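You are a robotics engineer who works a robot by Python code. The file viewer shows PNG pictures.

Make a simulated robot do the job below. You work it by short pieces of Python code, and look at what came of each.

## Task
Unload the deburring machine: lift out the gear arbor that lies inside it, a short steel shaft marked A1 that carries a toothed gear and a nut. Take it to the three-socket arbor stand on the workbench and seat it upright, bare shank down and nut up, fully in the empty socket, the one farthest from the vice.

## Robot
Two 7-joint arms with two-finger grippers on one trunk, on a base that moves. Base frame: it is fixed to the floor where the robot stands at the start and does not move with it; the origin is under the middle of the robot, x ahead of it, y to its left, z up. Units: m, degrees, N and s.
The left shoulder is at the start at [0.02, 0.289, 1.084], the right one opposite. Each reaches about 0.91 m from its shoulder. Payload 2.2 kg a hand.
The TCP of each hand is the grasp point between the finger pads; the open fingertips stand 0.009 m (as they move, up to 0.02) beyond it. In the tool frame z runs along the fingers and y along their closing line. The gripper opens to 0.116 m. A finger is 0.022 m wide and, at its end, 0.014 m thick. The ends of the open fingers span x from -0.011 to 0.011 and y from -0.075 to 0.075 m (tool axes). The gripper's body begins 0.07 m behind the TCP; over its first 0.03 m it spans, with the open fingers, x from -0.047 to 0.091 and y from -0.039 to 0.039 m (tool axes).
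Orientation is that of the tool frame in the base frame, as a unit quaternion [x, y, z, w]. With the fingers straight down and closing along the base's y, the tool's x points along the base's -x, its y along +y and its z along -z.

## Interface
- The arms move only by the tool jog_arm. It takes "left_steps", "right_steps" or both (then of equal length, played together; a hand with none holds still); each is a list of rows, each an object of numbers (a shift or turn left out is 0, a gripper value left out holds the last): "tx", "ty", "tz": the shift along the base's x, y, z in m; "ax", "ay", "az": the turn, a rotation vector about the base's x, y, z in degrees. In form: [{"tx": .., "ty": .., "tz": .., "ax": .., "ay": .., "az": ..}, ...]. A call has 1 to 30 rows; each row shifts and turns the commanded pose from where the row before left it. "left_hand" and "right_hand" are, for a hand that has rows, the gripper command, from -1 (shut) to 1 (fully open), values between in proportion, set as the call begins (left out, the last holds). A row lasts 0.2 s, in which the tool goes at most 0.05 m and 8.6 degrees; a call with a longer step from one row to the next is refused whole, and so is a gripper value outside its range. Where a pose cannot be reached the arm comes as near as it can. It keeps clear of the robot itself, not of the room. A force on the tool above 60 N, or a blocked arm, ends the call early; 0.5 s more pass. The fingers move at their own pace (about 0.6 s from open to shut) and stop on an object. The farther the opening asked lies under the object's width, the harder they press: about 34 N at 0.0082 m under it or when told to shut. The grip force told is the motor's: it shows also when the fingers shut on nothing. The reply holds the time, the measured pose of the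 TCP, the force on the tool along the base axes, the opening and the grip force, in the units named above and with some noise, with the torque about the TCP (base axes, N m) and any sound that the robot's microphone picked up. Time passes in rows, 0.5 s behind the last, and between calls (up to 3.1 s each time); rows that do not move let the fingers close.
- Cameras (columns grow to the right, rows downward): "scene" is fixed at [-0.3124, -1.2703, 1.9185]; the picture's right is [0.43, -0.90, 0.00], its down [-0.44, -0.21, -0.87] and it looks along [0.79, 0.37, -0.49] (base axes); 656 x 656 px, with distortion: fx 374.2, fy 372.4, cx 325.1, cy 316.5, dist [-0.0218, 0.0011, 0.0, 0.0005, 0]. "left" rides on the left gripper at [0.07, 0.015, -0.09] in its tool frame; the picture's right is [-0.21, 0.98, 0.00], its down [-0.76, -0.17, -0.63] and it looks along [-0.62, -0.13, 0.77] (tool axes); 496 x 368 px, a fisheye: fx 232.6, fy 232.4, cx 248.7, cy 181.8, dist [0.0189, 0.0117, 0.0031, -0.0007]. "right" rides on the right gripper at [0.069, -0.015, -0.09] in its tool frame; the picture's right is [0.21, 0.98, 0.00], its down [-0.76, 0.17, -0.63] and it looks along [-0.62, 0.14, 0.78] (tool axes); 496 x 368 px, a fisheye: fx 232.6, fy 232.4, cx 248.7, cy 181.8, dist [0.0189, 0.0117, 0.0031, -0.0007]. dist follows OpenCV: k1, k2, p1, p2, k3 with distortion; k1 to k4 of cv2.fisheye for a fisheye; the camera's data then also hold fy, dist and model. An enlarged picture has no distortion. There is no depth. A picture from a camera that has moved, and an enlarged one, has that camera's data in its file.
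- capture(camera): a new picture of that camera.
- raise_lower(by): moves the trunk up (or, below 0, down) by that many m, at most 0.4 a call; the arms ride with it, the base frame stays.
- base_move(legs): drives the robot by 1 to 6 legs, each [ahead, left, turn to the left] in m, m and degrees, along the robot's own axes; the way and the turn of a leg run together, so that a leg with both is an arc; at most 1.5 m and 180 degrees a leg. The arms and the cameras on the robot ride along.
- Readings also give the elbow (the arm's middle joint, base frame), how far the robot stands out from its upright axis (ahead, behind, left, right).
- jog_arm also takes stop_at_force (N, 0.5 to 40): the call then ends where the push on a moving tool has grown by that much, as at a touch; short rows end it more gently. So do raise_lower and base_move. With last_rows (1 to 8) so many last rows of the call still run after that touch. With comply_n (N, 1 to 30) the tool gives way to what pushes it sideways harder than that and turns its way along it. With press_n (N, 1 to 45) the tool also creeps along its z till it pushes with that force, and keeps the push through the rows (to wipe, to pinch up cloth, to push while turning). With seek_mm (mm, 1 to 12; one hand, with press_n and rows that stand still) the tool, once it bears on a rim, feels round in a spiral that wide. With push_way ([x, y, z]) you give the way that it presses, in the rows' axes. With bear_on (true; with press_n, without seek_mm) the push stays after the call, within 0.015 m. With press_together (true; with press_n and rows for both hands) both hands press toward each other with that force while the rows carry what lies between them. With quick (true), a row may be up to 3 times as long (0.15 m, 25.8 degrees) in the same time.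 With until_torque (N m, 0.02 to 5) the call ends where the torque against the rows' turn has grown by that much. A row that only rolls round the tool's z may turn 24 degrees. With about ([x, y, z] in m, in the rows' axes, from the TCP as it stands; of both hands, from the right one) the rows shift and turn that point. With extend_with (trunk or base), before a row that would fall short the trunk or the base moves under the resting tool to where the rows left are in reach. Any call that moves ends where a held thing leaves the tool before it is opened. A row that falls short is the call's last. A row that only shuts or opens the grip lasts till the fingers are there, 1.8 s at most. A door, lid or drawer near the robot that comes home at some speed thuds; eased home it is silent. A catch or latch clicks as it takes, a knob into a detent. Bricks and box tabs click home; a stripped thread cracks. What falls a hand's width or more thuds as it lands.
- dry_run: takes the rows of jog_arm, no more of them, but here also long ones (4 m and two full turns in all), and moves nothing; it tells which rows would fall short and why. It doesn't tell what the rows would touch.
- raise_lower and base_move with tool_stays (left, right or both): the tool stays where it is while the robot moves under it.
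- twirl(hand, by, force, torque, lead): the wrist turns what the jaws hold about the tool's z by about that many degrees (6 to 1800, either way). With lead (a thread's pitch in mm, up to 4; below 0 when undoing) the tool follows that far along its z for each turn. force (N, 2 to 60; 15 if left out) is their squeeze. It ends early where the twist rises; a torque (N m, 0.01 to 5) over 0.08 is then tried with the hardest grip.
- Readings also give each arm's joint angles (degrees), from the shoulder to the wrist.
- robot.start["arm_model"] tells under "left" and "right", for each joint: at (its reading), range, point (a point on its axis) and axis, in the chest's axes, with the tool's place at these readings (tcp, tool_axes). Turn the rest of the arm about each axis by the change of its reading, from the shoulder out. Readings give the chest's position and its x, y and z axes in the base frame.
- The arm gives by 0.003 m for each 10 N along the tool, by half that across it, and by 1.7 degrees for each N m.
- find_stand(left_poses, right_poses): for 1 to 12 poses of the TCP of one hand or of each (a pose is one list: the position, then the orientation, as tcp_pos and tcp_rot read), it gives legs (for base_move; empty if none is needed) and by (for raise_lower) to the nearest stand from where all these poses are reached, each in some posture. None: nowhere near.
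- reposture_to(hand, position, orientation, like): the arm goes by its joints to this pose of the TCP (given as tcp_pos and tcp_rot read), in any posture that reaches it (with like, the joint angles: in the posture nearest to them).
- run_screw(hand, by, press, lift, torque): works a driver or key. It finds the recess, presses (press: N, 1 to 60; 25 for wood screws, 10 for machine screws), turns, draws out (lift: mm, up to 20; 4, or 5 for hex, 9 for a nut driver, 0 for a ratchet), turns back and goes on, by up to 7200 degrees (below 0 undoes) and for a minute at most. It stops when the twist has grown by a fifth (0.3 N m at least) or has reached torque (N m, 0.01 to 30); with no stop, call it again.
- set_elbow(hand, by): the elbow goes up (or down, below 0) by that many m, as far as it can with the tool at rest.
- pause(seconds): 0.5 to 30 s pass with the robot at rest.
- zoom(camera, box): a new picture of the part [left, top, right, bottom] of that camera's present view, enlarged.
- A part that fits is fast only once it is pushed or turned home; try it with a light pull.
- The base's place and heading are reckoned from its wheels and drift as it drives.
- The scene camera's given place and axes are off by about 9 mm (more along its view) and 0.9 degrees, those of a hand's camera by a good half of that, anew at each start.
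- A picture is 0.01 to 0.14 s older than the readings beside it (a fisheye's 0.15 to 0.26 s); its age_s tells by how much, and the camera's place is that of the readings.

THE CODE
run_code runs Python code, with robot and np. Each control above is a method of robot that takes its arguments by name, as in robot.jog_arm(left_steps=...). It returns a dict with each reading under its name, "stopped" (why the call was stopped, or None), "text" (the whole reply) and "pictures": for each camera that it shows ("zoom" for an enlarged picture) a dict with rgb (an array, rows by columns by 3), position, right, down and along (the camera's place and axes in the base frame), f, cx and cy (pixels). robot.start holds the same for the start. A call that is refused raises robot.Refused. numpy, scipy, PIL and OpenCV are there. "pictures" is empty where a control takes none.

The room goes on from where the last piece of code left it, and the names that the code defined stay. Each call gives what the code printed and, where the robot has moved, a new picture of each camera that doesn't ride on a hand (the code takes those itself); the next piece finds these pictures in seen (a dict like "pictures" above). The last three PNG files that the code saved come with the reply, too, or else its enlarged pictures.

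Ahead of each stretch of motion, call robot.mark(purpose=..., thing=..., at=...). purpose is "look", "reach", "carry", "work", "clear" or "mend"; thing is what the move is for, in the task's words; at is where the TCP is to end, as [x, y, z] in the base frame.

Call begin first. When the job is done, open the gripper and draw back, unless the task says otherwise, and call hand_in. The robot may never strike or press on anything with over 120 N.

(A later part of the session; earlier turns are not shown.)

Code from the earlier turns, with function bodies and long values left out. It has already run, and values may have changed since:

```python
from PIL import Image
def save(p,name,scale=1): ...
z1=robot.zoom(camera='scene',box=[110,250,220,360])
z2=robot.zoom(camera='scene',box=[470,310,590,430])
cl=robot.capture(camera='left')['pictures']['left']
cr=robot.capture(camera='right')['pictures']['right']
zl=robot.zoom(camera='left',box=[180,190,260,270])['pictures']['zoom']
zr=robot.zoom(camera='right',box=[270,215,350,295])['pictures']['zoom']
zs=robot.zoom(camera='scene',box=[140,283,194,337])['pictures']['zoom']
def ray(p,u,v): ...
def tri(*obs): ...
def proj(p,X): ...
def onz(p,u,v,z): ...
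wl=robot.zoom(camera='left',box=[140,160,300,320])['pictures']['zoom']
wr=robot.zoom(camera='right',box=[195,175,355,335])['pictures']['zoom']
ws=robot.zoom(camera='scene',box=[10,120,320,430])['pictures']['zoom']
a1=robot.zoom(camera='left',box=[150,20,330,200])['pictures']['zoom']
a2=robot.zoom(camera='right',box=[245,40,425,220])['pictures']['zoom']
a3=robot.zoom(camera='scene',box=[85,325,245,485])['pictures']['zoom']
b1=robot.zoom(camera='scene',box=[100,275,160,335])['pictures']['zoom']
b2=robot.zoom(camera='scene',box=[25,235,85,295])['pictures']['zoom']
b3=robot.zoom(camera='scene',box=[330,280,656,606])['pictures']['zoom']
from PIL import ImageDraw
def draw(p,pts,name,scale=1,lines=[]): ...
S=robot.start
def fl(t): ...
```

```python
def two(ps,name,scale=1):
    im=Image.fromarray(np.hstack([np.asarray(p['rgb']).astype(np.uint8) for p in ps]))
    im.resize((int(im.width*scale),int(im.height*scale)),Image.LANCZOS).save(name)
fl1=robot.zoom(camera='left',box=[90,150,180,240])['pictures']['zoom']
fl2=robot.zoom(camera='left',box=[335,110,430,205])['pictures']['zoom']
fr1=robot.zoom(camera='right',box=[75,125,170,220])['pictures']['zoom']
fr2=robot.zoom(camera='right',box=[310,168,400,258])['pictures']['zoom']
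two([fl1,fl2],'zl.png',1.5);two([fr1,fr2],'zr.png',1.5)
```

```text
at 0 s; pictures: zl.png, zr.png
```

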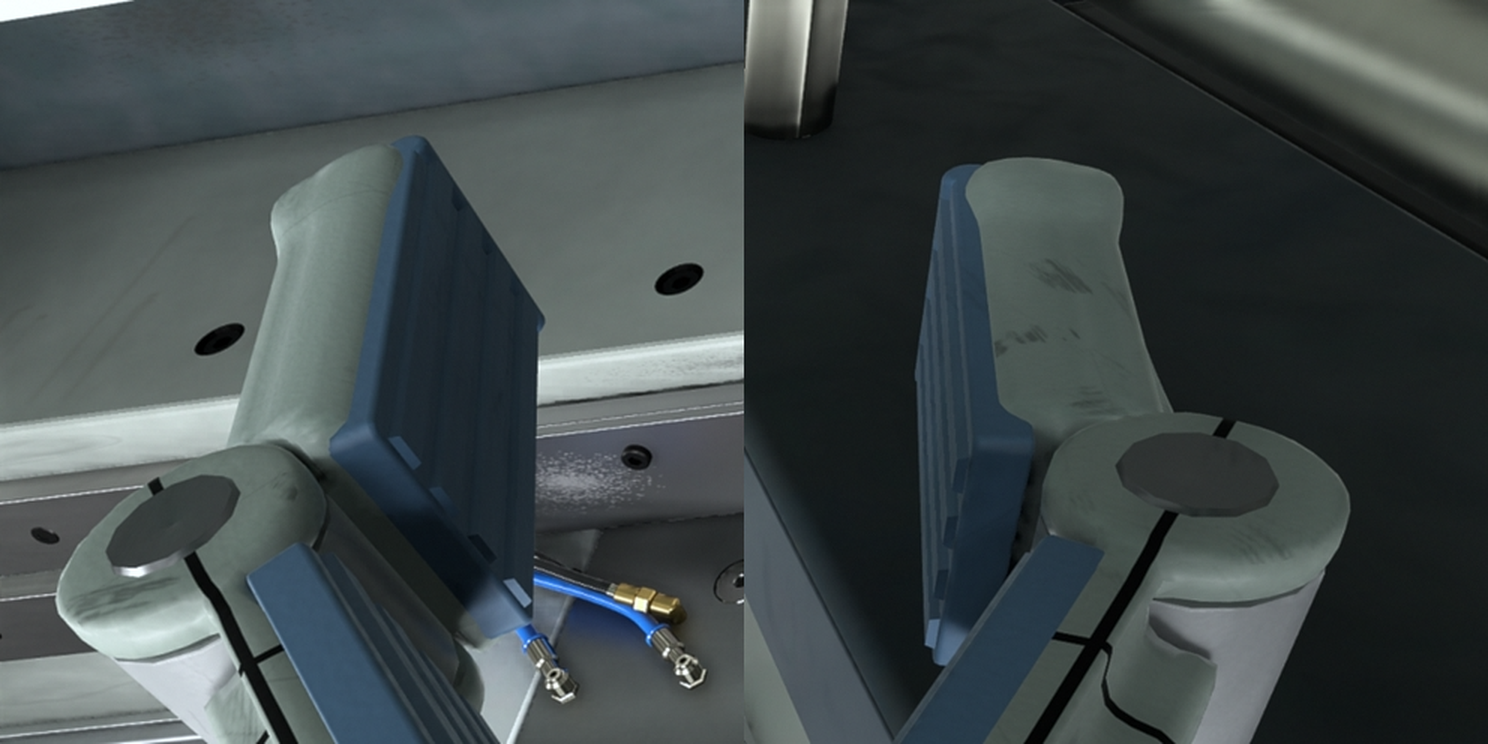

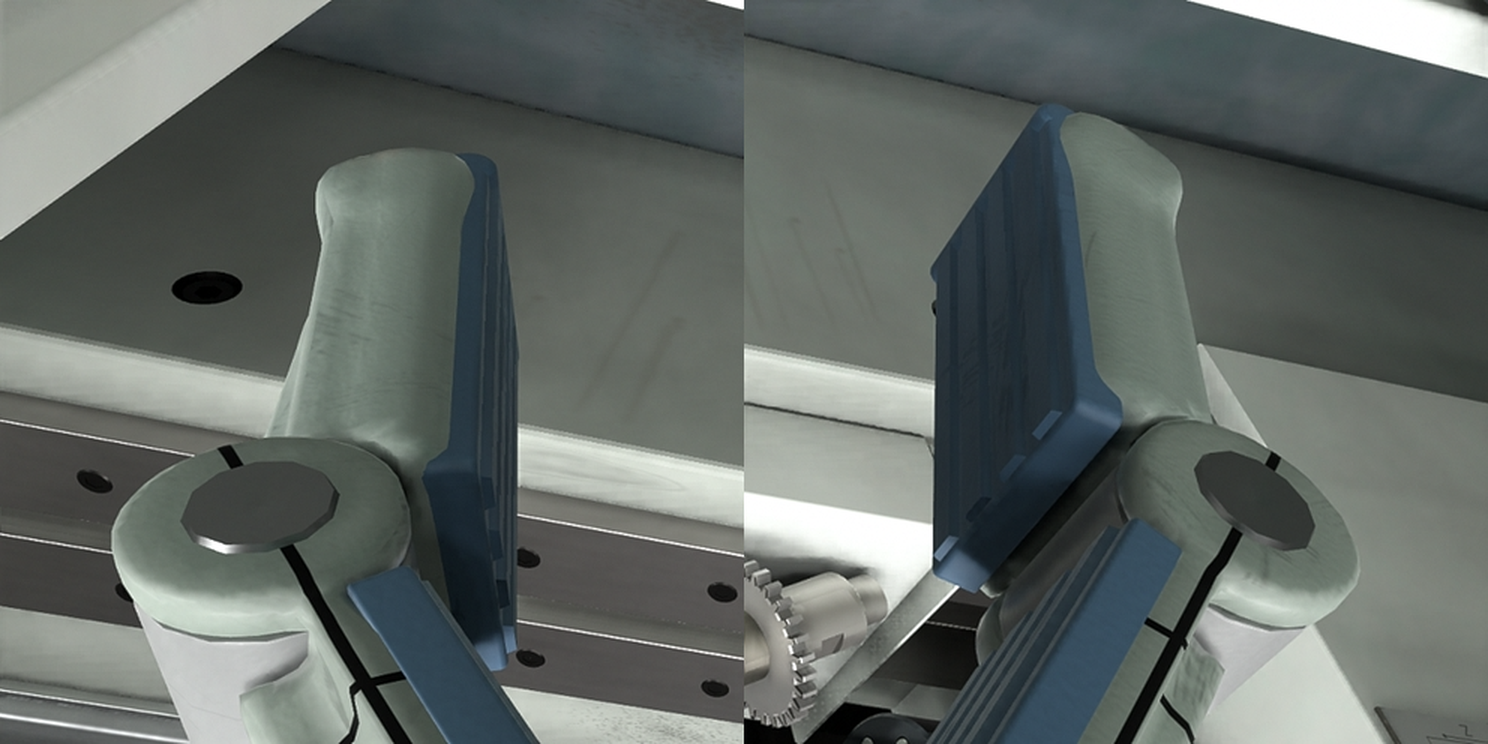

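```python
from scipy.spatial.transform import Rotation as Rot
from scipy.optimize import least_squares
for p in (cl,zl,wl,a1,fl1,fl2): p['cam']='left'
for p in (cr,zr,wr,a2,fr1,fr2): p['cam']='right'
Z1=z1['pictures']['zoom'];Z2=z2['pictures']['zoom'];SC=robot.start['pictures']['scene']
for p in (zs,ws,a3,b1,b2,b3,Z1,Z2,SC): p['cam']='scene'
def o(p,u,v,s=1): return (p,(u+.5)/s-.5,(v+.5)/s-.5)
PTS=dict(
 tip=[o(zl,142,283),o(zr,145,270),o(zs,418,304)],
 corner=[o(zl,86,123),o(zr,132,105),o(zs,375,476)],
 screw1=[o(zl,60,107),o(zr,70,73),o(zs,444,524)],
 screw2=[o(wl,232,276,2),o(wr,364,251,2),o(zs,565,566)],
 boltA=[o(wl,267,127,2),o(wr,411,100,2),o(Z1,421,565)],
 boltB=[o(wl,680,74,2),o(Z1,231,495)],
 boltC=[o(fl1,219,339,1.5),o(cr,355,352,2)],
 plate=[o(wl,320,378,2),o(wr,424,382,2),o(zs,552,415)],
 tail=[o(wl,329,517,2),o(wr,490,553,2),o(zs,475,223)],
 tail2=[o(wl,133,536,2),o(wr,267,526,2)],
 ring=[o(wl,745,459,2),o(zs,131,140)],
 jaw=[o(zr,299,377),o(zs,302,177)],jaw2=[o(zr,246,372),o(zs,388,184)],
 cornerL=[o(zl,390,88),o(zs,139,396)],
 h1=[o(a1,169,483,2),o(a2,76,416,2),o(a3,535,571,1.5)],
 h2=[o(a1,441,435,2),o(a2,319,488,2),o(a3,353,482,1.5)],
 dr=[o(a1,667,360,2),o(a2,449,494,2),o(a3,248,510,1.5)],
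 seam=[o(a1,644,297,2),o(a2,322,395,2),o(a3,373,819,1.5)],
 door=[o(a1,743,413,2),o(a2,735,647,2),o(a3,68,197,1.5)],
 head=[o(a1,731,821,2),o(fr2,457,343,1.5),o(b1,343,587)],
 sillR=[o(cr,259,184,2),o(a3,794,434,1.5)],
 green=[o(cr,43,184,2),o(a3,866,326,1.5)],
)
FING=[]
def addf(hand,s,p,sc,**k):
    for n,(u,v) in k.items(): FING.append((hand,s,n,o(p,u,v,sc)))
addf('left',-1,fl1,1.5,pin=(173,521),tn=(424,138),tf=(545,322),rn=(374,420),rf=(533,622))
addf('left',1,fl2,1.5,pin=(452,471),tn=(199,170),tf=(171,376),rn=(230,435),rf=(186,660))
addf('right',-1,fr1,1.5,pin=(260,503),tn=(496,157),tf=(519,350),rn=(478,456),rf=(510,667))
addf('right',1,fr2,1.5,pin=(510,498),tn=(298,103),tf=(186,271),rn=(334,396),rf=(190,575))
addf('right',1,b1,1,pin=(147,339),tn=(177,455),tf=(233,425),rn=(170,358),rf=(232,333))
addf('right',-1,b1,1,pin=(407,409))
addf('left',1,b2,1,pin=(173,388),tn=(211,499),tf=(272,478),rn=(196,407),rf=(260,390))
addf('left',-1,b2,1,pin=(381,443))
CAL={c:np.zeros(6) for c in ('scene','left','right')}
def cor(p,cal=None):
    c=(cal or CAL)[p['cam']]
    R=np.array([p['right'],p['down'],p['along']]).T
    R2=R@Rot.from_rotvec(c[:3]).as_matrix()
    q=dict(p);q['position']=np.array(p['position'])+R@c[3:];q['right'],q['down'],q['along']=R2.T
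    return q
names=list(PTS)
def fpt(g,s,n):
    px,py,pz,a,w,zt,zr_=g
    return np.array({'pin':[px,s*py,pz],'tn':[a,s*w,zt],'tf':[-a,s*w,zt],'rn':[a,s*w,zr_],'rf':[-a,s*w,zr_]}[n])
def res(x,show=False):
    cal=dict(scene=x[:6],left=x[6:12],right=x[12:18]);g=x[18:25];P=x[25:].reshape(-1,3);r=[]
    r+=list(x[:3]/.012)+list(x[3:6]/.009)
    for k in (6,12): r+=list(x[k:k+3]/.007)+list(x[k+3:k+6]/.004)
    r+=[(g[3]-.011)/.0005,(g[4]-.0573)/.0007,(g[5]-.009)/.001]
    for n,X in zip(names,P):
        for p,u,v in PTS[n]:
            e=(proj(cor(p,cal),X)-[u,v])/p['f']/(.0006 if p['cam']=='scene' else .0015 if 'model' not in p else .004); r+=list(e)
            if show and np.abs(e).max()>1.5: print(n,p['cam'],e.round(1))
    r.append(P[names.index('seam')][2]/.005)
    for hand,s,n,(p,u,v) in FING:
        X=np.array(S[hand+'_tcp_pos'])+Rot.from_quat(S[hand+'_tcp_rot']).apply(fpt(g,s,n))
        q=cor(p,cal);e=(proj(q,X)-[u,v])/p['f']*np.linalg.norm(X-q['position'])/(.001 if p['cam']=='scene' else .0005);r+=list(e)
        if show and np.abs(e).max()>1.5: print(hand,s,n,p['cam'],e.round(1))
    return np.array(r)
x0=np.r_[np.zeros(18),[.013,.066,-.03,.011,.0573,.009,-.025],np.concatenate([tri(*PTS[n])[0] for n in names])]
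sol=least_squares(res,x0,loss='soft_l1',x_scale=.01);x=sol.x;res(x,True)
np.set_printoptions(suppress=True,precision=4,linewidth=150)
sd=np.sqrt(np.diag(np.linalg.inv(sol.jac.T@sol.jac)))
CAL=dict(scene=x[:6],left=x[6:12],right=x[12:18]);print(sol.cost,CAL,x[18:25]);print(sd[:25])
for n,X,s in zip(names,x[25:].reshape(-1,3),sd[25:].reshape(-1,3)):print(n,X,s)
```

```text
tip scene [-1.5 -0.1]
left -1 tn left [11.4 -1.6]
left -1 tf left [13.1 -0.2]
left -1 rn left [-9.9  0.4]
left -1 rf left [-8.  -0.4]
left 1 tn left [-17.3   4.8]
left 1 tf left [-17.9   5.8]
left 1 rn left [ 9.5 -2.6]
left 1 rf left [ 8.8 -2.3]
right -1 tn right [16.9  6.3]
right -1 tf right [17.6  8.1]
right -1 rn right [-10.   -2.1]
right -1 rf right [-9.1 -2.2]
right 1 tn right [-11.5  -0.3]
right 1 tf right [-12.9   0.6]
right 1 rn right [9.3 0.3]
right 1 rf right [ 7.9 -0.6]
right 1 tn scene [ 4.1 -3.2]
right 1 tf scene [ 4.  -1.8]
right 1 rn scene [-2.   1.3]
right 1 rf scene [-4.2  1.1]
right -1 pin scene [-0.1  1.9]
left 1 tn scene [ 3.1 -4.9]
left 1 tf scene [ 2.2 -4. ]
left 1 rn scene [-3.2  0.6]
left 1 rf scene [-5.1  0. ]
279.7387023693353 {'scene': array([ 0.0247,  0.0176, -0.0194, -0.0059,  0.0299, -0.0098]), 'left': array([-0.0341,  0.0042,  0.0012,  0.002 , -0.0002,  0.005 ]), 'right': array([-0.0271,  0.0106, -0.0035, -0.0013, -0.0067, -0.0008])} [ 0.0108  0.0594 -0.0303  0.0109  0.0538  0.0089 -0.0232]
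[0.0117 0.0048 0.0043 0.0057 0.0134 0.0088 0.0121 0.003  0.003  0.0006 0.0015 0.0022 0.0126 0.0044 0.0024 0.0007 0.0016 0.0022 0.0013 0.0006 0.0019
 0.0003 0.0022 0.001  0.0012]
tip [0.8316 0.0492 1.0726] [0.004  0.0016 0.0054]
corner [0.7821 0.0332 1.0215] [0.0042 0.0015 0.005 ]
screw1 [0.7932 0.0113 0.9988] [0.0044 0.0015 0.0052]
screw2 [ 0.7897 -0.0543  0.9989] [0.0043 0.0016 0.0051]
boltA [ 0.7529 -0.0372  0.9296] [0.005  0.0016 0.005 ]
boltB [0.7643 0.1837 0.9299] [0.0053 0.0015 0.0053]
boltC [ 0.7448 -0.2605  0.926 ] [0.0057 0.0035 0.006 ]
plate [ 0.8319 -0.0155  1.0374] [0.0041 0.0016 0.0055]
tail [0.832  0.008  1.1171] [0.0034 0.0014 0.0052]
tail2 [ 0.8321 -0.0889  1.1149] [0.0035 0.0015 0.0053]
ring [0.8354 0.197  1.1117] [0.0038 0.0014 0.0054]
jaw [0.8583 0.1297 1.1009] [0.0052 0.0032 0.006 ]
jaw2 [0.8971 0.1257 1.0819] [0.0054 0.0031 0.0065]
cornerL [0.7891 0.1664 1.0215] [0.0044 0.0014 0.0052]
h1 [ 0.5917 -0.0693  0.6111] [0.0086 0.0019 0.0056]
h2 [0.6026 0.1419 0.6115] [0.0088 0.0018 0.0059]
dr [0.6165 0.3167 0.4991] [0.0104 0.0026 0.0074]
seam [0.6538 0.3246 0.0676] [0.0157 0.0035 0.0118]
door [0.5584 0.3304 0.8631] [0.006  0.0016 0.0042]
head [0.7569 0.296  0.9291] [0.0055 0.0018 0.0054]
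sillR [ 0.5623 -0.3886  0.8907] [0.0051 0.0026 0.0037]
green [ 0.5026 -0.5163  1.0652] [0.003  0.0026 0.0026]
at 0 s; pictures: none, as the robot has not moved
```

```python
def fpt(g,s,n):
    px,py,pz,a,w,zt,zr_,w2=g
    return np.array({'pin':[px,s*py,pz],'tn':[a,s*w,zt],'tf':[-a,s*w,zt],'rn':[a,s*w2,zr_],'rf':[-a,s*w2,zr_]}[n])
def res(x,show=False):
    cal=dict(scene=x[:6],left=x[6:12],right=x[12:18]);g=x[18:26];P=x[26:].reshape(-1,3);r=[]
    r+=list(x[:3]/.012)+list(x[3:6]/.009)
    for k in (6,12): r+=list(x[k:k+3]/.007)+list(x[k+3:k+6]/.004)
    r+=[(g[3]-.011)/.0005,(g[4]-.06)/.003,(g[5]-.008)/.001]
    for n,X in zip(names,P):
        for p,u,v in PTS[n]:
            e=(proj(cor(p,cal),X)-[u,v])/p['f']/(.0006 if p['cam']=='scene' else .0015 if 'model' not in p else .004); r+=list(e)
            if show and np.abs(e).max()>1.5: print(n,p['cam'],e.round(1))
    for hand,s,n,(p,u,v) in FING:
        X=np.array(S[hand+'_tcp_pos'])+Rot.from_quat(S[hand+'_tcp_rot']).apply(fpt(g,s,n))
        q=cor(p,cal);e=(proj(q,X)-[u,v])/p['f']*np.linalg.norm(X-q['position'])/(.001 if p['cam']=='scene' else .0005);r+=list(e)
        if show and np.abs(e).max()>1.5: print(hand,s,n,p['cam'],e.round(1))
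    return np.array(r)
def BA():
    global names,CAL,P3,G
    names=list(PTS)
    x0=np.r_[np.zeros(18),[.013,.06,-.03,.011,.06,.009,-.025,.05],np.concatenate([tri(*PTS[n])[0] for n in names])]
    sol=least_squares(res,x0,loss='soft_l1',x_scale=.01);x=sol.x;res(x,True)
    sd=np.sqrt(np.diag(np.linalg.inv(sol.jac.T@sol.jac)))
    CAL=dict(scene=x[:6],left=x[6:12],right=x[12:18]);G=x[18:26];print(sol.cost,CAL,G);print(sd[:26])
    P3=dict(zip(names,x[26:].reshape(-1,3)))
    for n,s in zip(names,sd[26:].reshape(-1,3)):print(n,P3[n],s)
BA()
```

```text
right 1 rn scene [1.6 1.1]
21.96408098608222 {'scene': array([ 0.0012,  0.0036, -0.0079,  0.0072,  0.002 ,  0.003 ]), 'left': array([-0.0049, -0.002 , -0.0043,  0.0023,  0.0055, -0.0028]), 'right': array([ 0.0016,  0.0209, -0.0015, -0.0022, -0.001 , -0.009 ])} [ 0.0119  0.0605 -0.0372  0.011   0.0646  0.0084 -0.0294  0.0513]
[0.0039 0.0027 0.0019 0.0026 0.0048 0.0063 0.004  0.0026 0.0019 0.0004 0.0008 0.0014 0.0041 0.0028 0.0016 0.0004 0.0009 0.0015 0.0005 0.0005 0.0013
 0.0002 0.0007 0.0011 0.0011 0.0006]
tip [0.819 0.05  1.071] [0.0024 0.0013 0.0025]
corner [0.7684 0.034  1.0217] [0.0022 0.0012 0.0025]
screw1 [0.7786 0.0122 0.9989] [0.0022 0.0012 0.0025]
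screw2 [ 0.7753 -0.0531  0.9992] [0.0022 0.0012 0.0025]
boltA [ 0.7366 -0.0362  0.9315] [0.0023 0.0012 0.0027]
boltB [0.7471 0.1839 0.932 ] [0.0025 0.0013 0.0029]
boltC [ 0.7278 -0.2576  0.9294] [0.0034 0.0031 0.0042]
plate [ 0.8182 -0.0144  1.0362] [0.0022 0.0012 0.0025]
tail [0.8209 0.0089 1.1152] [0.002  0.0011 0.0023]
tail2 [ 0.8211 -0.0876  1.1131] [0.0023 0.0012 0.0024]
ring [0.8233 0.1973 1.1101] [0.0023 0.0012 0.0025]
jaw [0.8454 0.1297 1.099 ] [0.0041 0.0031 0.0032]
jaw2 [0.8831 0.1258 1.0791] [0.0041 0.003  0.0033]
cornerL [0.7747 0.1668 1.0219] [0.0023 0.0012 0.0026]
h1 [ 0.5668 -0.0683  0.6211] [0.0031 0.0015 0.0038]
h2 [0.5769 0.1416 0.6214] [0.0031 0.0016 0.004 ]
dr [0.5864 0.3149 0.5113] [0.0038 0.0022 0.0051]
seam [0.609  0.3214 0.088 ] [0.0056 0.003  0.0082]
door [0.5403 0.3294 0.8717] [0.0022 0.0014 0.0028]
head [0.7391 0.2953 0.9317] [0.0026 0.0015 0.0029]
sillR [ 0.5483 -0.3864  0.897 ] [0.0023 0.0021 0.0027]
green [ 0.4946 -0.5146  1.0713] [0.0017 0.002  0.0021]
at 0 s; pictures: none, as the robot has not moved
```

```python
def T(*obs): return tri(*[(cor(p),u,v) for p,u,v in obs])
tip=P3['tip']; sh,_=T(o(zl,353,170),o(zr,323,204));print(sh,_)
ax=(tip-sh);Ltot=np.linalg.norm(ax);ax/=Ltot;print(ax,Ltot,np.degrees(np.arcsin(ax[2])))
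def prof(p,u,v,base,ax):
    O,d=ray(cor(p),u,v);n=np.cross(d,ax);n/=np.linalg.norm(n)
    r=(O-base)@n; t=np.linalg.lstsq(np.c_[d,-ax],base-O,rcond=None)[0]
    return round(t[1],4),round(r,4)
for n,uv in dict(pilA=(344,151),pilB=(361,187),shA=(308,157),shB=(336,215),sh2A=(232,197),sh2B=(262,254),gA=(204,166),gB=(268,301),slA=(203,215),slB=(233,270),sl2A=(165,238),sl2B=(191,293),nutA=(150,245),nutB=(180,298),nut2A=(136,254),nut2B=(162,307)).items(): print(n,prof(zl,*uv,sh,ax))
zl2=robot.zoom(camera='left',box=[195,205,245,255])['pictures']['zoom'];zl2['cam']='left'
zr2=robot.zoom(camera='right',box=[285,232,335,282])['pictures']['zoom'];zr2['cam']='right'
save(zl2,'zl.png',2);save(zr2,'zr.png',2)
```

```text
[0.8065 0.1433 1.034 ] [0.0008, 0.0008]
[ 0.1237 -0.9224  0.366 ] 0.10116817792704161 21.466771414917744
pilA (np.float64(-0.0), np.float64(0.0082))
pilB (np.float64(0.0008), np.float64(-0.0088))
shA (np.float64(0.0148), np.float64(0.0134))
shB (np.float64(0.0158), np.float64(-0.014))
sh2A (np.float64(0.0512), np.float64(0.014))
sh2B (np.float64(0.0511), np.float64(-0.0133))
gA (np.float64(0.0555), np.float64(0.0314))
gB (np.float64(0.0577), np.float64(-0.0317))
slA (np.float64(0.0655), np.float64(0.0133))
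slB (np.float64(0.0649), np.float64(-0.0132))
sl2A (np.float64(0.0841), np.float64(0.0125))
sl2B (np.float64(0.0849), np.float64(-0.0131))
nutA (np.float64(0.091), np.float64(0.0129))
nutB (np.float64(0.0899), np.float64(-0.0127))
nut2A (np.float64(0.0979), np.float64(0.0125))
nut2B (np.float64(0.0983), np.float64(-0.0124))
at 0 s; pictures: zl.png, zr.png
```

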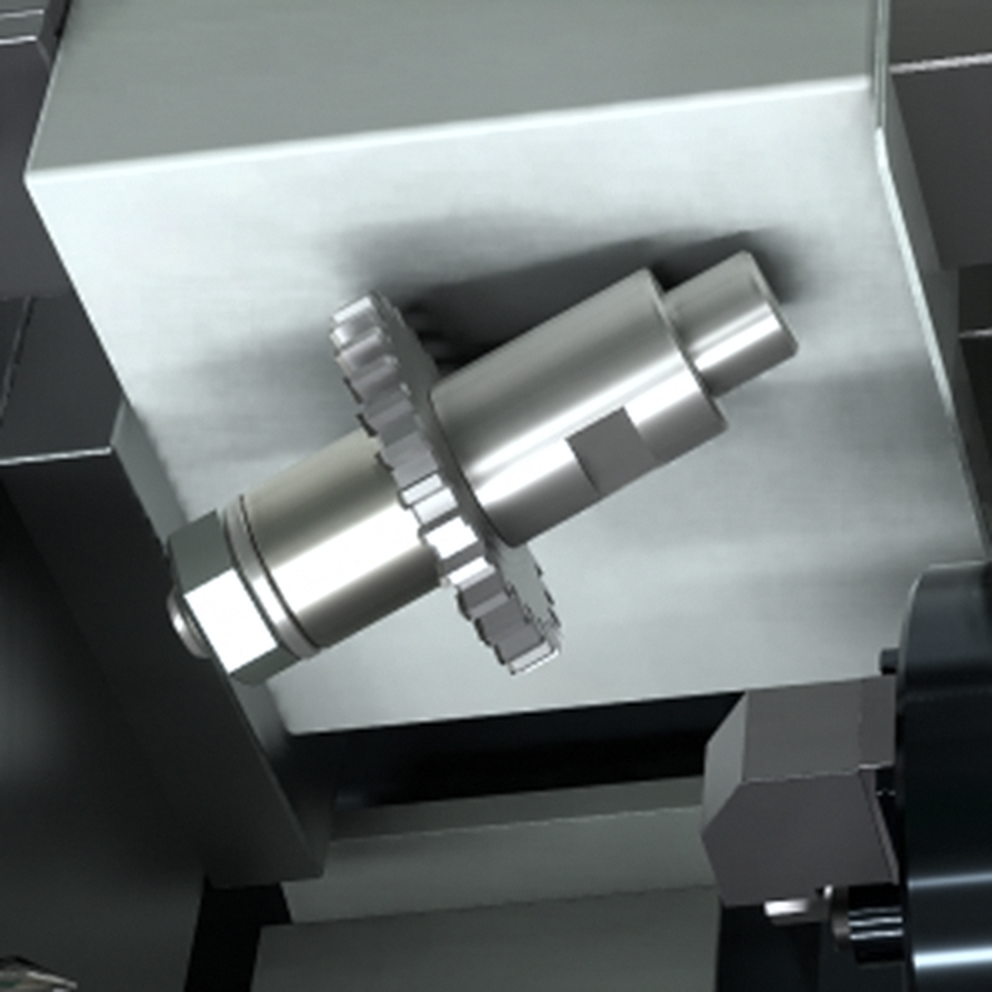

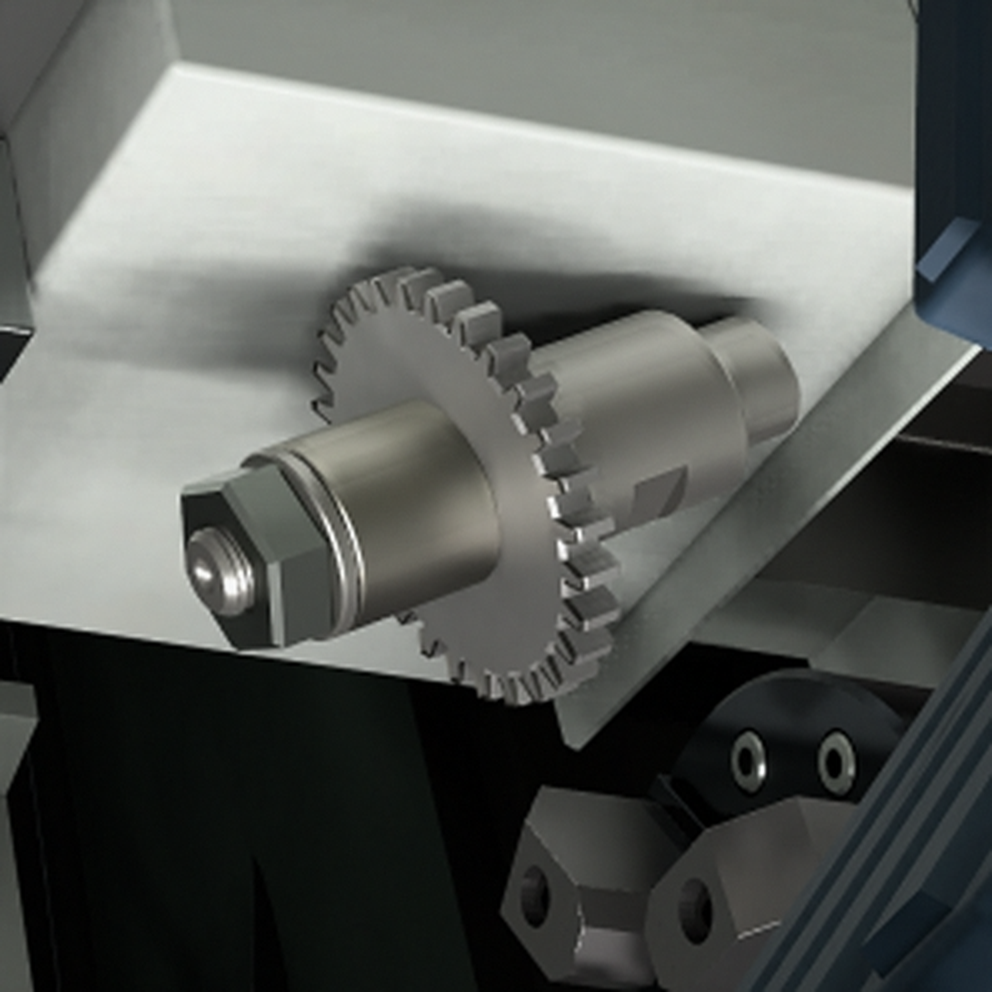

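```python
def Z(p,u,v,z,s=1): 
    q,u,v=o(p,u,v,s);return onz(cor(q),u,v,z)
print('leg',Z(b3,197,595,0,1.5),'bin front',Z(b3,135,932,0,1.5),'bin l',Z(b3,55,860,0,1.5),'bin r',Z(b3,220,870,0,1.5))
print('machine corner',Z(SC,311,553,0),'blue thing',Z(SC,645,652,0),Z(SC,645,652,0.5),Z(SC,645,652,0.8))
print('wall', Z(b3,175,375,0,1.5))
for h in (.75,.8,.85,.9):
    print(h,'corner',Z(b3,199,236,h,1.5),'back',Z(b3,298,72,h,1.5),'edge',Z(b3,983,470,h,1.5),'socket',Z(Z2,487,375,h+.035),Z(Z2,355,345,h+.035))
print('wheels',Z(SC,160,575,0),Z(SC,22,632,0))
c1=robot.zoom(camera='scene',box=[496,496,656,656])['pictures']['zoom'];c1['cam']='scene'
c2=robot.zoom(camera='scene',box=[0,356,300,656])['pictures']['zoom'];c2['cam']='scene'
c3=robot.zoom(camera='scene',box=[520,345,580,405])['pictures']['zoom'];c3['cam']='scene'
save(c1,'zl.png');save(c2,'zr.png');save(c3,'zs.png',1.5)
```

```text
leg [ 1.1793 -1.0573  0.    ] bin front [ 0.5621 -1.1338  0.    ] bin l [ 0.6035 -0.9848  0.    ] bin r [ 0.7036 -1.2292  0.    ]
machine corner [ 0.597  -0.7908  0.    ] blue thing [ 0.8185 -2.209   0.    ] [ 0.5245 -1.9654  0.5   ] [ 0.348  -1.8193  0.8   ]
wall [ 1.7712 -0.8339  0.    ]
0.75 corner [ 1.3257 -0.9414  0.75  ] back [ 2.0651 -0.9718  0.75  ] edge [ 1.2629 -2.0743  0.75  ] socket [ 1.4639 -1.7059  0.785 ] [ 1.4604 -1.5994  0.785 ]
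0.8 corner [ 1.2556 -0.9558  0.8   ] back [ 1.9632 -0.9848  0.8   ] edge [ 1.1955 -2.0401  0.8   ] socket [ 1.3855 -1.6869  0.835 ] [ 1.3821 -1.5851  0.835 ]
0.85 corner [ 1.1855 -0.9701  0.85  ] back [ 1.8614 -0.9979  0.85  ] edge [ 1.1281 -2.0058  0.85  ] socket [ 1.3071 -1.6679  0.885 ] [ 1.3039 -1.5708  0.885 ]
0.9 corner [ 1.1154 -0.9845  0.9   ] back [ 1.7596 -1.0109  0.9   ] edge [ 1.0607 -1.9716  0.9   ] socket [ 1.2288 -1.6489  0.935 ] [ 1.2257 -1.5565  0.935 ]
wheels [ 0.1973 -0.1987  0.    ] [-0.2276  0.151   0.    ]
at 0 s; pictures: zl.png, zr.png, zs.png
```

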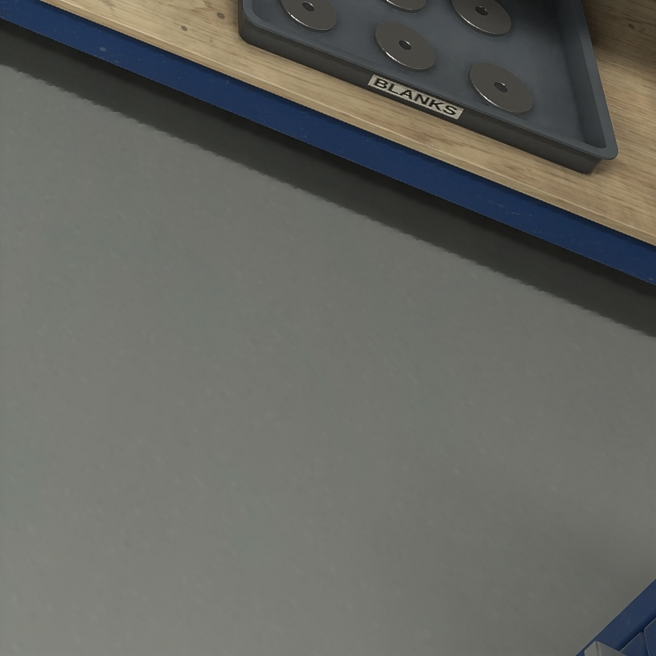

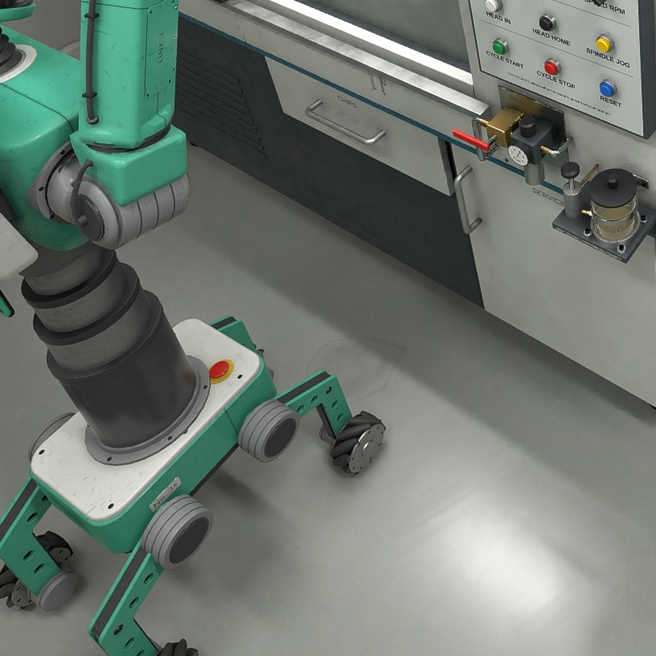

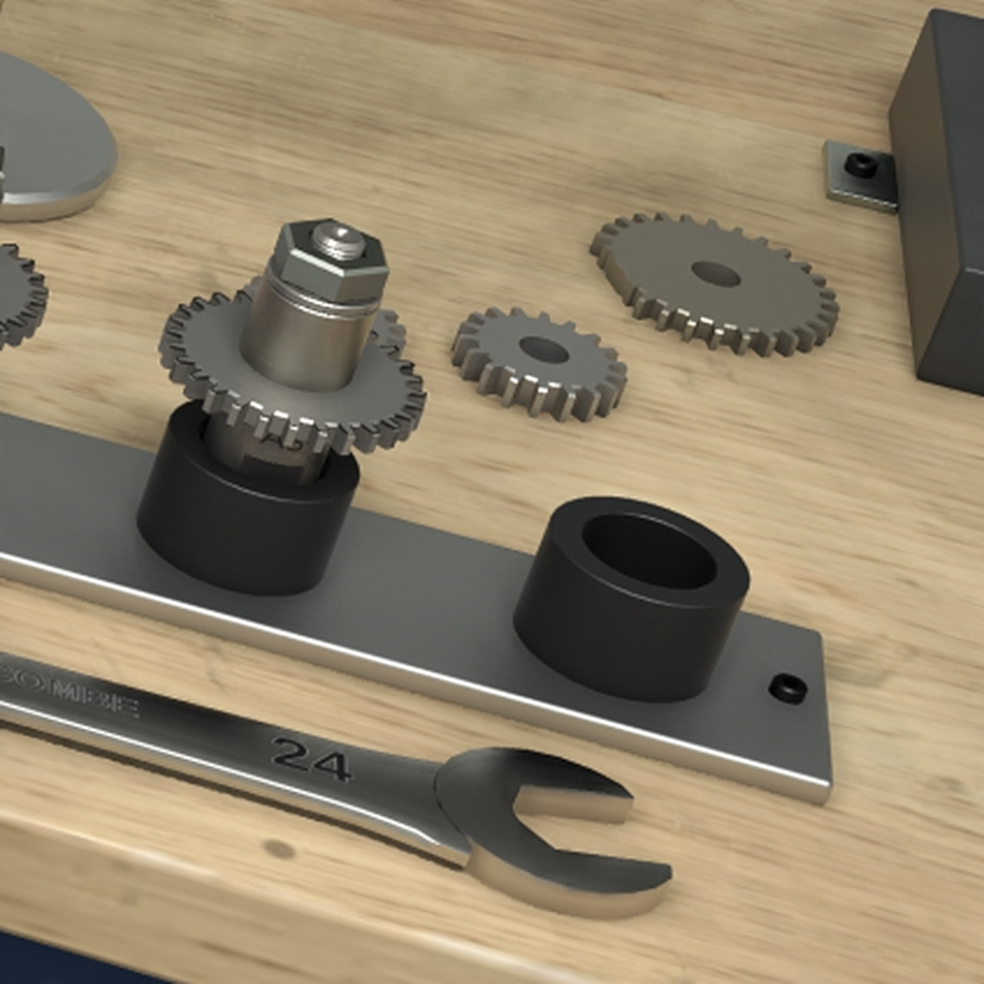

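```python
c4=robot.zoom(camera='scene',box=[616,616,656,656])['pictures']['zoom'];c4['cam']='scene';save(c4,'zl.png')
def circ(c,a,r,n=40):
    a=np.array(a,float);u=np.cross(a,[1,0,0.01]);u/=np.linalg.norm(u);v=np.cross(a,u)
    return [np.array(c)+r*(np.cos(t)*u+np.sin(t)*v) for t in np.linspace(0,2*np.pi,n)]
def fitc(P):
    P=np.array(P)[:,:2];A=np.c_[2*P,np.ones(len(P))];s=np.linalg.lstsq(A,(P**2).sum(1),rcond=None)[0];return s[:2],np.sqrt(s[2]+s[0]**2+s[1]**2)
for h in (.9,.92,.94,.96):
    print(h,'gear',fitc([Z(c3,u,v,h+.03,1.5) for u,v in [(162,335),(215,295),(425,392),(400,425),(320,428),(250,415),(185,378)]]),
     'outer',fitc([Z(c3,u,v,h,1.5) for u,v in [(550,530),(610,497),(700,522),(749,575),(690,606),(600,583)]]),
     'inner',fitc([Z(c3,u,v,h,1.5) for u,v in [(583,535),(620,514),(690,535),(717,568),(675,589),(615,572)]]))
PROF=[(0,.0085),(.015,.0085),(.015,.0137),(.054,.0137),(.054,.0315),(.060,.0315),(.060,.013),(.086,.013),(.098,.0127),(.101,.005)]
def arb(b,a): return [circ(np.array(b)+s*np.array(a),a,r) for s,r in PROF]
draw(cor(zr2),[],'zr.png',2,arb(sh,ax));draw(cor(zs),[],'zs.png',1.5,arb(sh,ax))
```

```text
0.9 gear (array([ 1.2884, -1.5682]), np.float64(0.03197052682018054)) outer (array([ 1.2853, -1.6627]), np.float64(0.023894705346528836)) inner (array([ 1.2853, -1.663 ]), np.float64(0.01622287048035965))
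0.92 gear (array([ 1.256 , -1.5623]), np.float64(0.03133577308926997)) outer (array([ 1.254 , -1.6551]), np.float64(0.023409015363996165)) inner (array([ 1.2539, -1.6554]), np.float64(0.015881002459980666))
0.94 gear (array([ 1.2236, -1.5563]), np.float64(0.030670424166854074)) outer (array([ 1.2226, -1.6475]), np.float64(0.02295859269143158)) inner (array([ 1.2225, -1.6478]), np.float64(0.015583604181483473))
0.96 gear (array([ 1.1912, -1.5504]), np.float64(0.030019591630662)) outer (array([ 1.1912, -1.6399]), np.float64(0.02250961655563654)) inner (array([ 1.1911, -1.6402]), np.float64(0.015271441790172693))
at 0 s; pictures: zl.png, zr.png, zs.png
```

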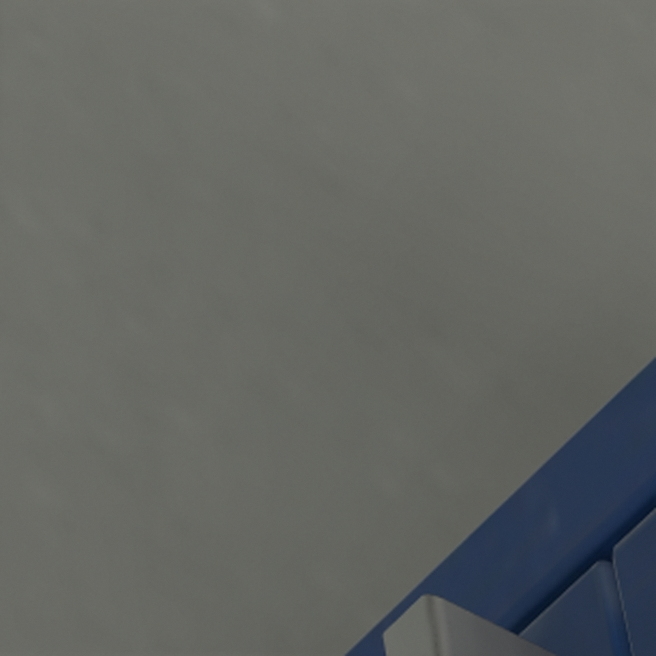

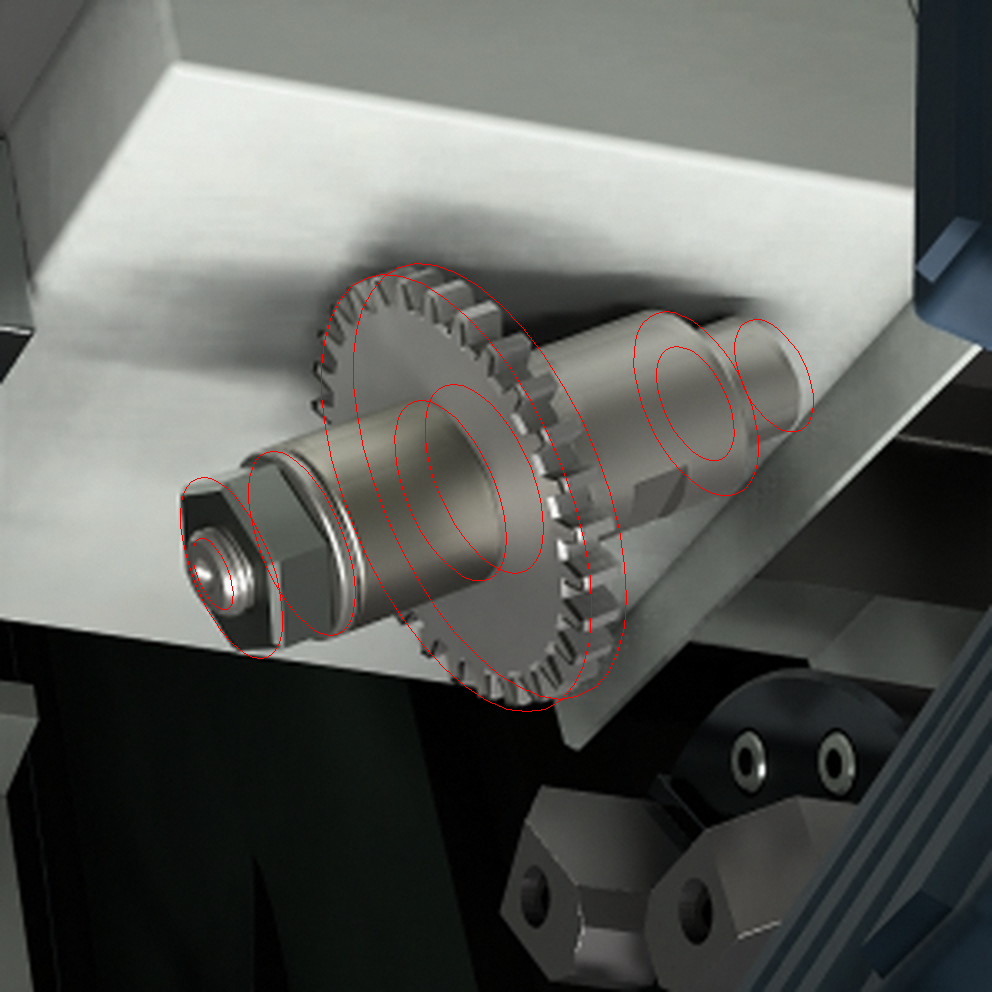

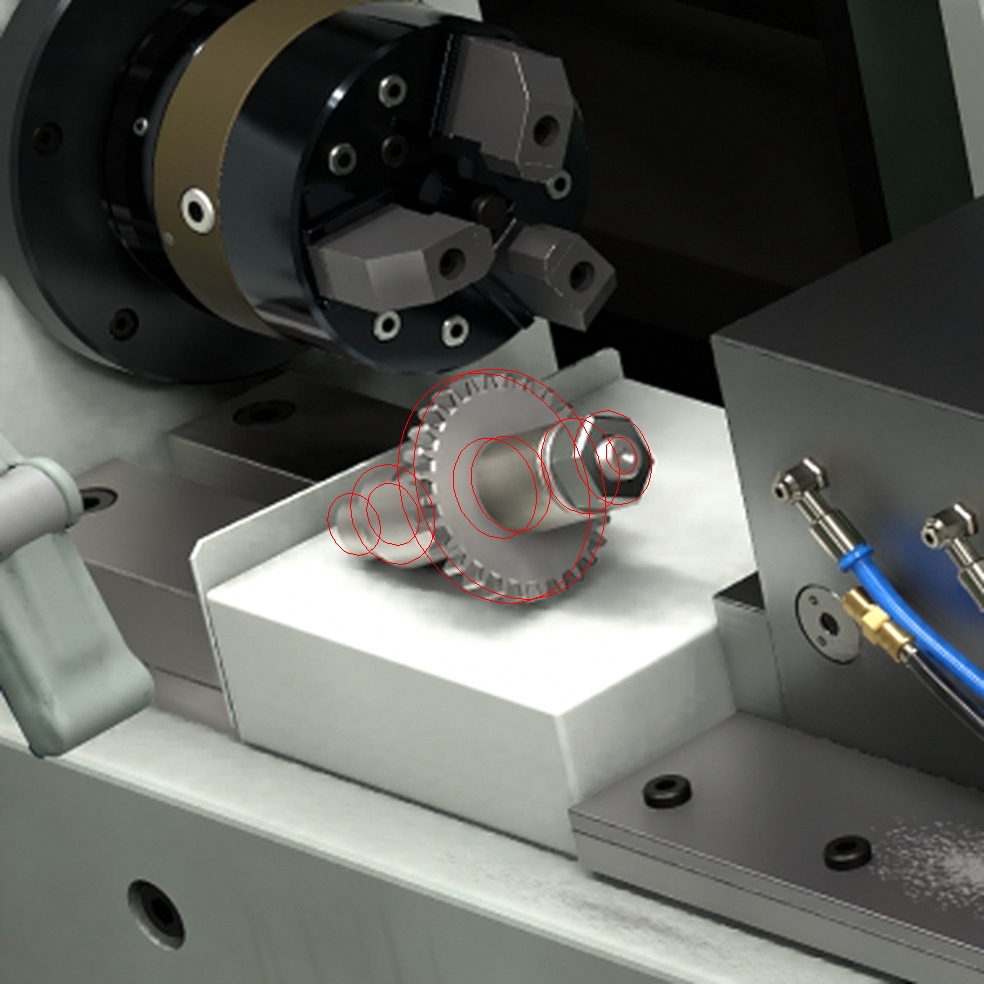

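```python
def unit(v): v=np.array(v,float);return v/np.linalg.norm(v)
MY=np.radians(-2.75);RM=Rot.from_euler('z',MY).as_matrix();M0=np.array([.821,.009,0])
def toM(P): return (np.array(P)-M0)@RM
print('fit1',T(o(wl,277,455,2),o(wr,424,464,2),o(zs,530,322)),'centre tip',Z(wl,398,538,1.1,2), 'jaw3', toM(P3['jaw']),toM(P3['jaw2']),toM(P3['ring']),toM(P3['corner']),toM(P3['cornerL']))
def dbox(P,lo,hi):
    q=np.maximum(np.array(lo)-P,P-np.array(hi));return np.linalg.norm(np.maximum(q,0),axis=1)+np.minimum(q.max(1),0)
def dcyl(P,cx,cz,r,y0,y1):
    q=np.c_[np.hypot(P[:,0]-cx,P[:,2]-cz)-r,np.maximum(y0-P[:,1],P[:,1]-y1)];return np.linalg.norm(np.maximum(q,0),axis=1)+np.minimum(q.max(1),0)
def clear(P):
    P=toM(P)
    return {k:round(float(v.min()),3) for k,v in dict(tail=dbox(P,[-.002,-.2,.9],[.2,0,1.116]),fit=dbox(P,[-.03,-.2,.9],[0,-.015,1.095]),pt=dcyl(P,.048,1.1,.008,0,.025),
      block=dbox(P,[-.055,.02,.9],[.1,.16,1.022]),lip=dbox(P,[-.055,.155,.9],[.1,.16,1.037]),chuck=dcyl(P,.048,1.1,.056,.15,.3),jaws=dcyl(P,.048,1.1,.05,.12,.3)).items()}
def grid(lo,hi,st=.005):
    return np.stack(np.meshgrid(*[np.linspace(a,b,max(2,int((b-a)/st)+1)) for a,b in zip(lo,hi)]),-1).reshape(-1,3)
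def gripper(w,cy=-.015):
    f=np.r_[grid([-.011,w/2,-.02],[.011,w/2+.015,.02]),grid([-.013,w/2,-.07],[.013,w/2+.021,-.018])]
    return np.r_[f,f*[1,-1,1],grid([-.047,-.039,-.12],[.035,.039,-.07]),grid([.05,cy-.024,-.12],[.095,cy+.024,-.07]),grid([-.045,-.045,-.25],[.045,.045,-.12],.01)]
def gpose(th,ps,s,back=0,opt='B',sh=sh,ax=ax):
    th,ps=np.radians([th,ps]);u=unit([0,0,1]-ax*ax[2]);h=unit(np.cross(ax,u));h*=-np.sign(h[0])
    n=np.cos(ps)*u+np.sin(ps)*h
    z=-(np.cos(th)*ax+np.sin(th)*n);xx=(-np.sin(th)*ax+np.cos(th)*n)*(1 if opt=='B' else -1)
    return sh+s*ax-back*z,np.c_[xx,np.cross(z,xx),z]
for th in (40,45,50,55,60):
  for ps in (20,30,40):
    p,R=gpose(th,ps,.082,.005);print(th,ps,R[:,2],clear(p+gripper(.048)@R.T))
```

```text
fit1 (array([ 0.8116, -0.0207,  1.0836]), [0.0011, 0.0006, 0.0006]) centre tip [0.8664 0.0212 1.1   ] jaw3 [0.0186 0.1218 1.099 ] [0.0565 0.1197 1.0791] [-0.0067  0.1882  1.1101] [-0.0538  0.0224  1.0217] [-0.0538  0.1554  1.0219]
40 20 [ 0.1525  0.5167 -0.8425] {'tail': -0.007, 'fit': 0.001, 'pt': 0.015, 'block': 0.012, 'lip': 0.075, 'chuck': 0.064, 'jaws': 0.034}
40 30 [ 0.2508  0.5474 -0.7984] {'tail': -0.006, 'fit': -0.003, 'pt': 0.021, 'block': 0.008, 'lip': 0.077, 'chuck': 0.062, 'jaws': 0.032}
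40 40 [ 0.3387  0.5829 -0.7386] {'tail': -0.007, 'fit': -0.007, 'pt': 0.028, 'block': 0.004, 'lip': 0.078, 'chuck': 0.06, 'jaws': 0.03}
45 20 [ 0.1845  0.4434 -0.8771] {'tail': -0.002, 'fit': 0.007, 'pt': 0.02, 'block': 0.012, 'lip': 0.075, 'chuck': 0.064, 'jaws': 0.034}
45 30 [ 0.2927  0.4771 -0.8287] {'tail': -0.001, 'fit': 0.001, 'pt': 0.026, 'block': 0.008, 'lip': 0.076, 'chuck': 0.062, 'jaws': 0.032}
45 40 [ 0.3893  0.5162 -0.7629] {'tail': -0.001, 'fit': -0.002, 'pt': 0.032, 'block': 0.005, 'lip': 0.078, 'chuck': 0.061, 'jaws': 0.031}
50 20 [ 0.2152  0.3666 -0.9051] {'tail': 0.003, 'fit': 0.014, 'pt': 0.024, 'block': 0.013, 'lip': 0.076, 'chuck': 0.065, 'jaws': 0.035}
50 30 [ 0.3324  0.4032 -0.8526] {'tail': 0.004, 'fit': 0.008, 'pt': 0.029, 'block': 0.008, 'lip': 0.076, 'chuck': 0.063, 'jaws': 0.033}
50 40 [ 0.437   0.4455 -0.7814] {'tail': 0.005, 'fit': 0.003, 'pt': 0.034, 'block': 0.005, 'lip': 0.078, 'chuck': 0.061, 'jaws': 0.031}
55 20 [ 0.2442  0.2871 -0.9263] {'tail': 0.009, 'fit': 0.02, 'pt': 0.027, 'block': 0.013, 'lip': 0.076, 'chuck': 0.063, 'jaws': 0.036}
55 30 [ 0.3695  0.3262 -0.8701] {'tail': 0.01, 'fit': 0.015, 'pt': 0.032, 'block': 0.009, 'lip': 0.077, 'chuck': 0.064, 'jaws': 0.034}
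55 40 [ 0.4814  0.3715 -0.7939] {'tail': 0.012, 'fit': 0.01, 'pt': 0.036, 'block': 0.006, 'lip': 0.078, 'chuck': 0.062, 'jaws': 0.032}
60 20 [ 0.2713  0.2054 -0.9403] {'tail': 0.015, 'fit': 0.026, 'pt': 0.03, 'block': 0.014, 'lip': 0.076, 'chuck': 0.057, 'jaws': 0.037}
60 30 [ 0.4038  0.2467 -0.881 ] {'tail': 0.016, 'fit': 0.021, 'pt': 0.034, 'block': 0.01, 'lip': 0.077, 'chuck': 0.065, 'jaws': 0.035}
60 40 [ 0.5221  0.2946 -0.8004] {'tail': 0.018, 'fit': 0.016, 'pt': 0.038, 'block': 0.006, 'lip': 0.078, 'chuck': 0.063, 'jaws': 0.033}
at 0 s; pictures: none, as the robot has not moved
```

```python
AM=robot.start['arm_model']
def fk(hand,q,cp=None,ca=None):
    m=AM[hand];R=np.eye(3);t=np.zeros(3);pts=[]
    for i in range(7):
        p=np.array(m['point'][i]);pts.append(R@p+t)
        Ri=Rot.from_rotvec(unit(m['axis'][i])*np.radians(q[i]-m['at'][i])).as_matrix()
        t=t+R@(p-Ri@p);R=R@Ri
    cp=np.array(S['chest position'] if cp is None else cp);C=np.array(S['chest axes'] if ca is None else ca).T
    return cp+C@(R@m['tcp']+t),C@R@np.array(m['tool_axes']).T,np.array([cp+C@p for p in pts])
def ik(hand,p,R,q0,cp=None,ca=None):
    rg=np.array(AM[hand]['range']);q0=np.clip(q0,rg[:,0]+.1,rg[:,1]-.1)
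    def f(q):
        P,Q,_=fk(hand,q,cp,ca);return np.r_[(P-p)*1000,np.degrees(Rot.from_matrix(Q@R.T).as_rotvec())*3,(q-q0)*.02]
    s=least_squares(f,q0,bounds=(rg[:,0],rg[:,1]));return s.x,np.linalg.norm(s.fun[:6])
pg,Rg=gpose(57,27,.080,.005);qg=Rot.from_matrix(Rg).as_quat();print(pg,Rg,clear(pg+gripper(.048)@Rg.T))
pre=pg-.12*Rg[:,2]
print(robot.find_stand(right_poses=[list(pg)+list(qg),list(pre)+list(qg)])['text'])
print(robot.find_stand(left_poses=[list(pg)+list(qg),list(pre)+list(qg)])['text'])
C0=np.array(S['chest position'])
for hand,ds in (('right',[(.1,0,0),(.15,0,0),(.2,0,0),(.15,.1,0),(.1,.2,0),(.15,.2,0),(.15,.1,.1)]),('left',[(.15,0,0),(.15,-.1,0),(.15,-.2,0)])):
  for d in ds:
    q=np.array(S[hand+'_joint angles']);p0=np.array(S[hand+'_tcp_pos'])+d;R0=Rot.from_quat(S[hand+'_tcp_rot']);rv=(Rot.from_matrix(Rg)*R0.inv()).as_rotvec()
    for t in np.linspace(0,1,8): q,e=ik(hand,p0+(pg-p0)*t,(Rot.from_rotvec(rv*t)*R0).as_matrix(),q,C0+d)
    P=fk(hand,q,C0+d)[2];print(hand,d,q.round(),round(e,1),P[3],P[5])
```

```text
[0.8147 0.0681 1.0678] [[-0.3725  0.861   0.3463]
 [ 0.9167  0.2831  0.2819]
 [ 0.1447  0.4225 -0.8947]] {'tail': 0.012, 'fit': 0.018, 'pt': 0.033, 'block': 0.01, 'lip': 0.075, 'chuck': 0.063, 'jaws': 0.033}
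legs: [[0.225, 0.15, 0.0]]
by: 0.0
legs: [[0.225, -0.15, 0.0]]
by: 0.0
right (0.1, 0, 0) [110. -23.  22.  10.  -7. -71.  96.] 5.3 [ 0.4399 -0.1352  1.1711] [0.7358 0.0063 1.2505]
right (0.15, 0, 0) [131. -23.  14.  47.  11. -55.  93.] 0.0 [ 0.4407 -0.1389  1.2785] [0.7427 0.0095 1.2535]
right (0.2, 0, 0) [142. -23.  17.  65.  15. -47.  91.] 0.0 [ 0.4477 -0.1372  1.3265] [0.7427 0.0095 1.2535]
right (0.15, 0.1, 0) [138. -14.  13.  63.  14. -48.  82.] 0.0 [ 0.4295 -0.0949  1.3234] [0.7427 0.0095 1.2535]
right (0.1, 0.2, 0) [131.  -4.  11.  54.   9. -54.  75.] 0.0 [ 0.4144 -0.0552  1.2974] [0.7427 0.0095 1.2535]
right (0.15, 0.2, 0) [140.  -4.  11.  71.  12. -46.  73.] 0.0 [ 0.4248 -0.0582  1.344 ] [0.7427 0.0095 1.2535]
right (0.15, 0.1, 0.1) [132. -15.  12.  70.  15. -36.  78.] 0.0 [ 0.4525 -0.0904  1.3937] [0.7427 0.0095 1.2535]
left (0.15, 0, 0) [ 122.    4.   64.   73.   90.   79. -172.] 59.9 [0.4881 0.2842 1.2633] [0.6829 0.0118 1.2221]
left (0.15, -0.1, 0) [ 128.   13.   55.   84.   90.   73. -172.] 62.8 [0.4654 0.2478 1.2905] [0.6819 0.0001 1.2158]
left (0.15, -0.2, 0) [ 138.   18.   37.   93.   90.   59. -172.] 70.5 [0.4256 0.1811 1.3281] [ 0.6744 -0.0092  1.2027]
at 0 s; pictures: scene
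```

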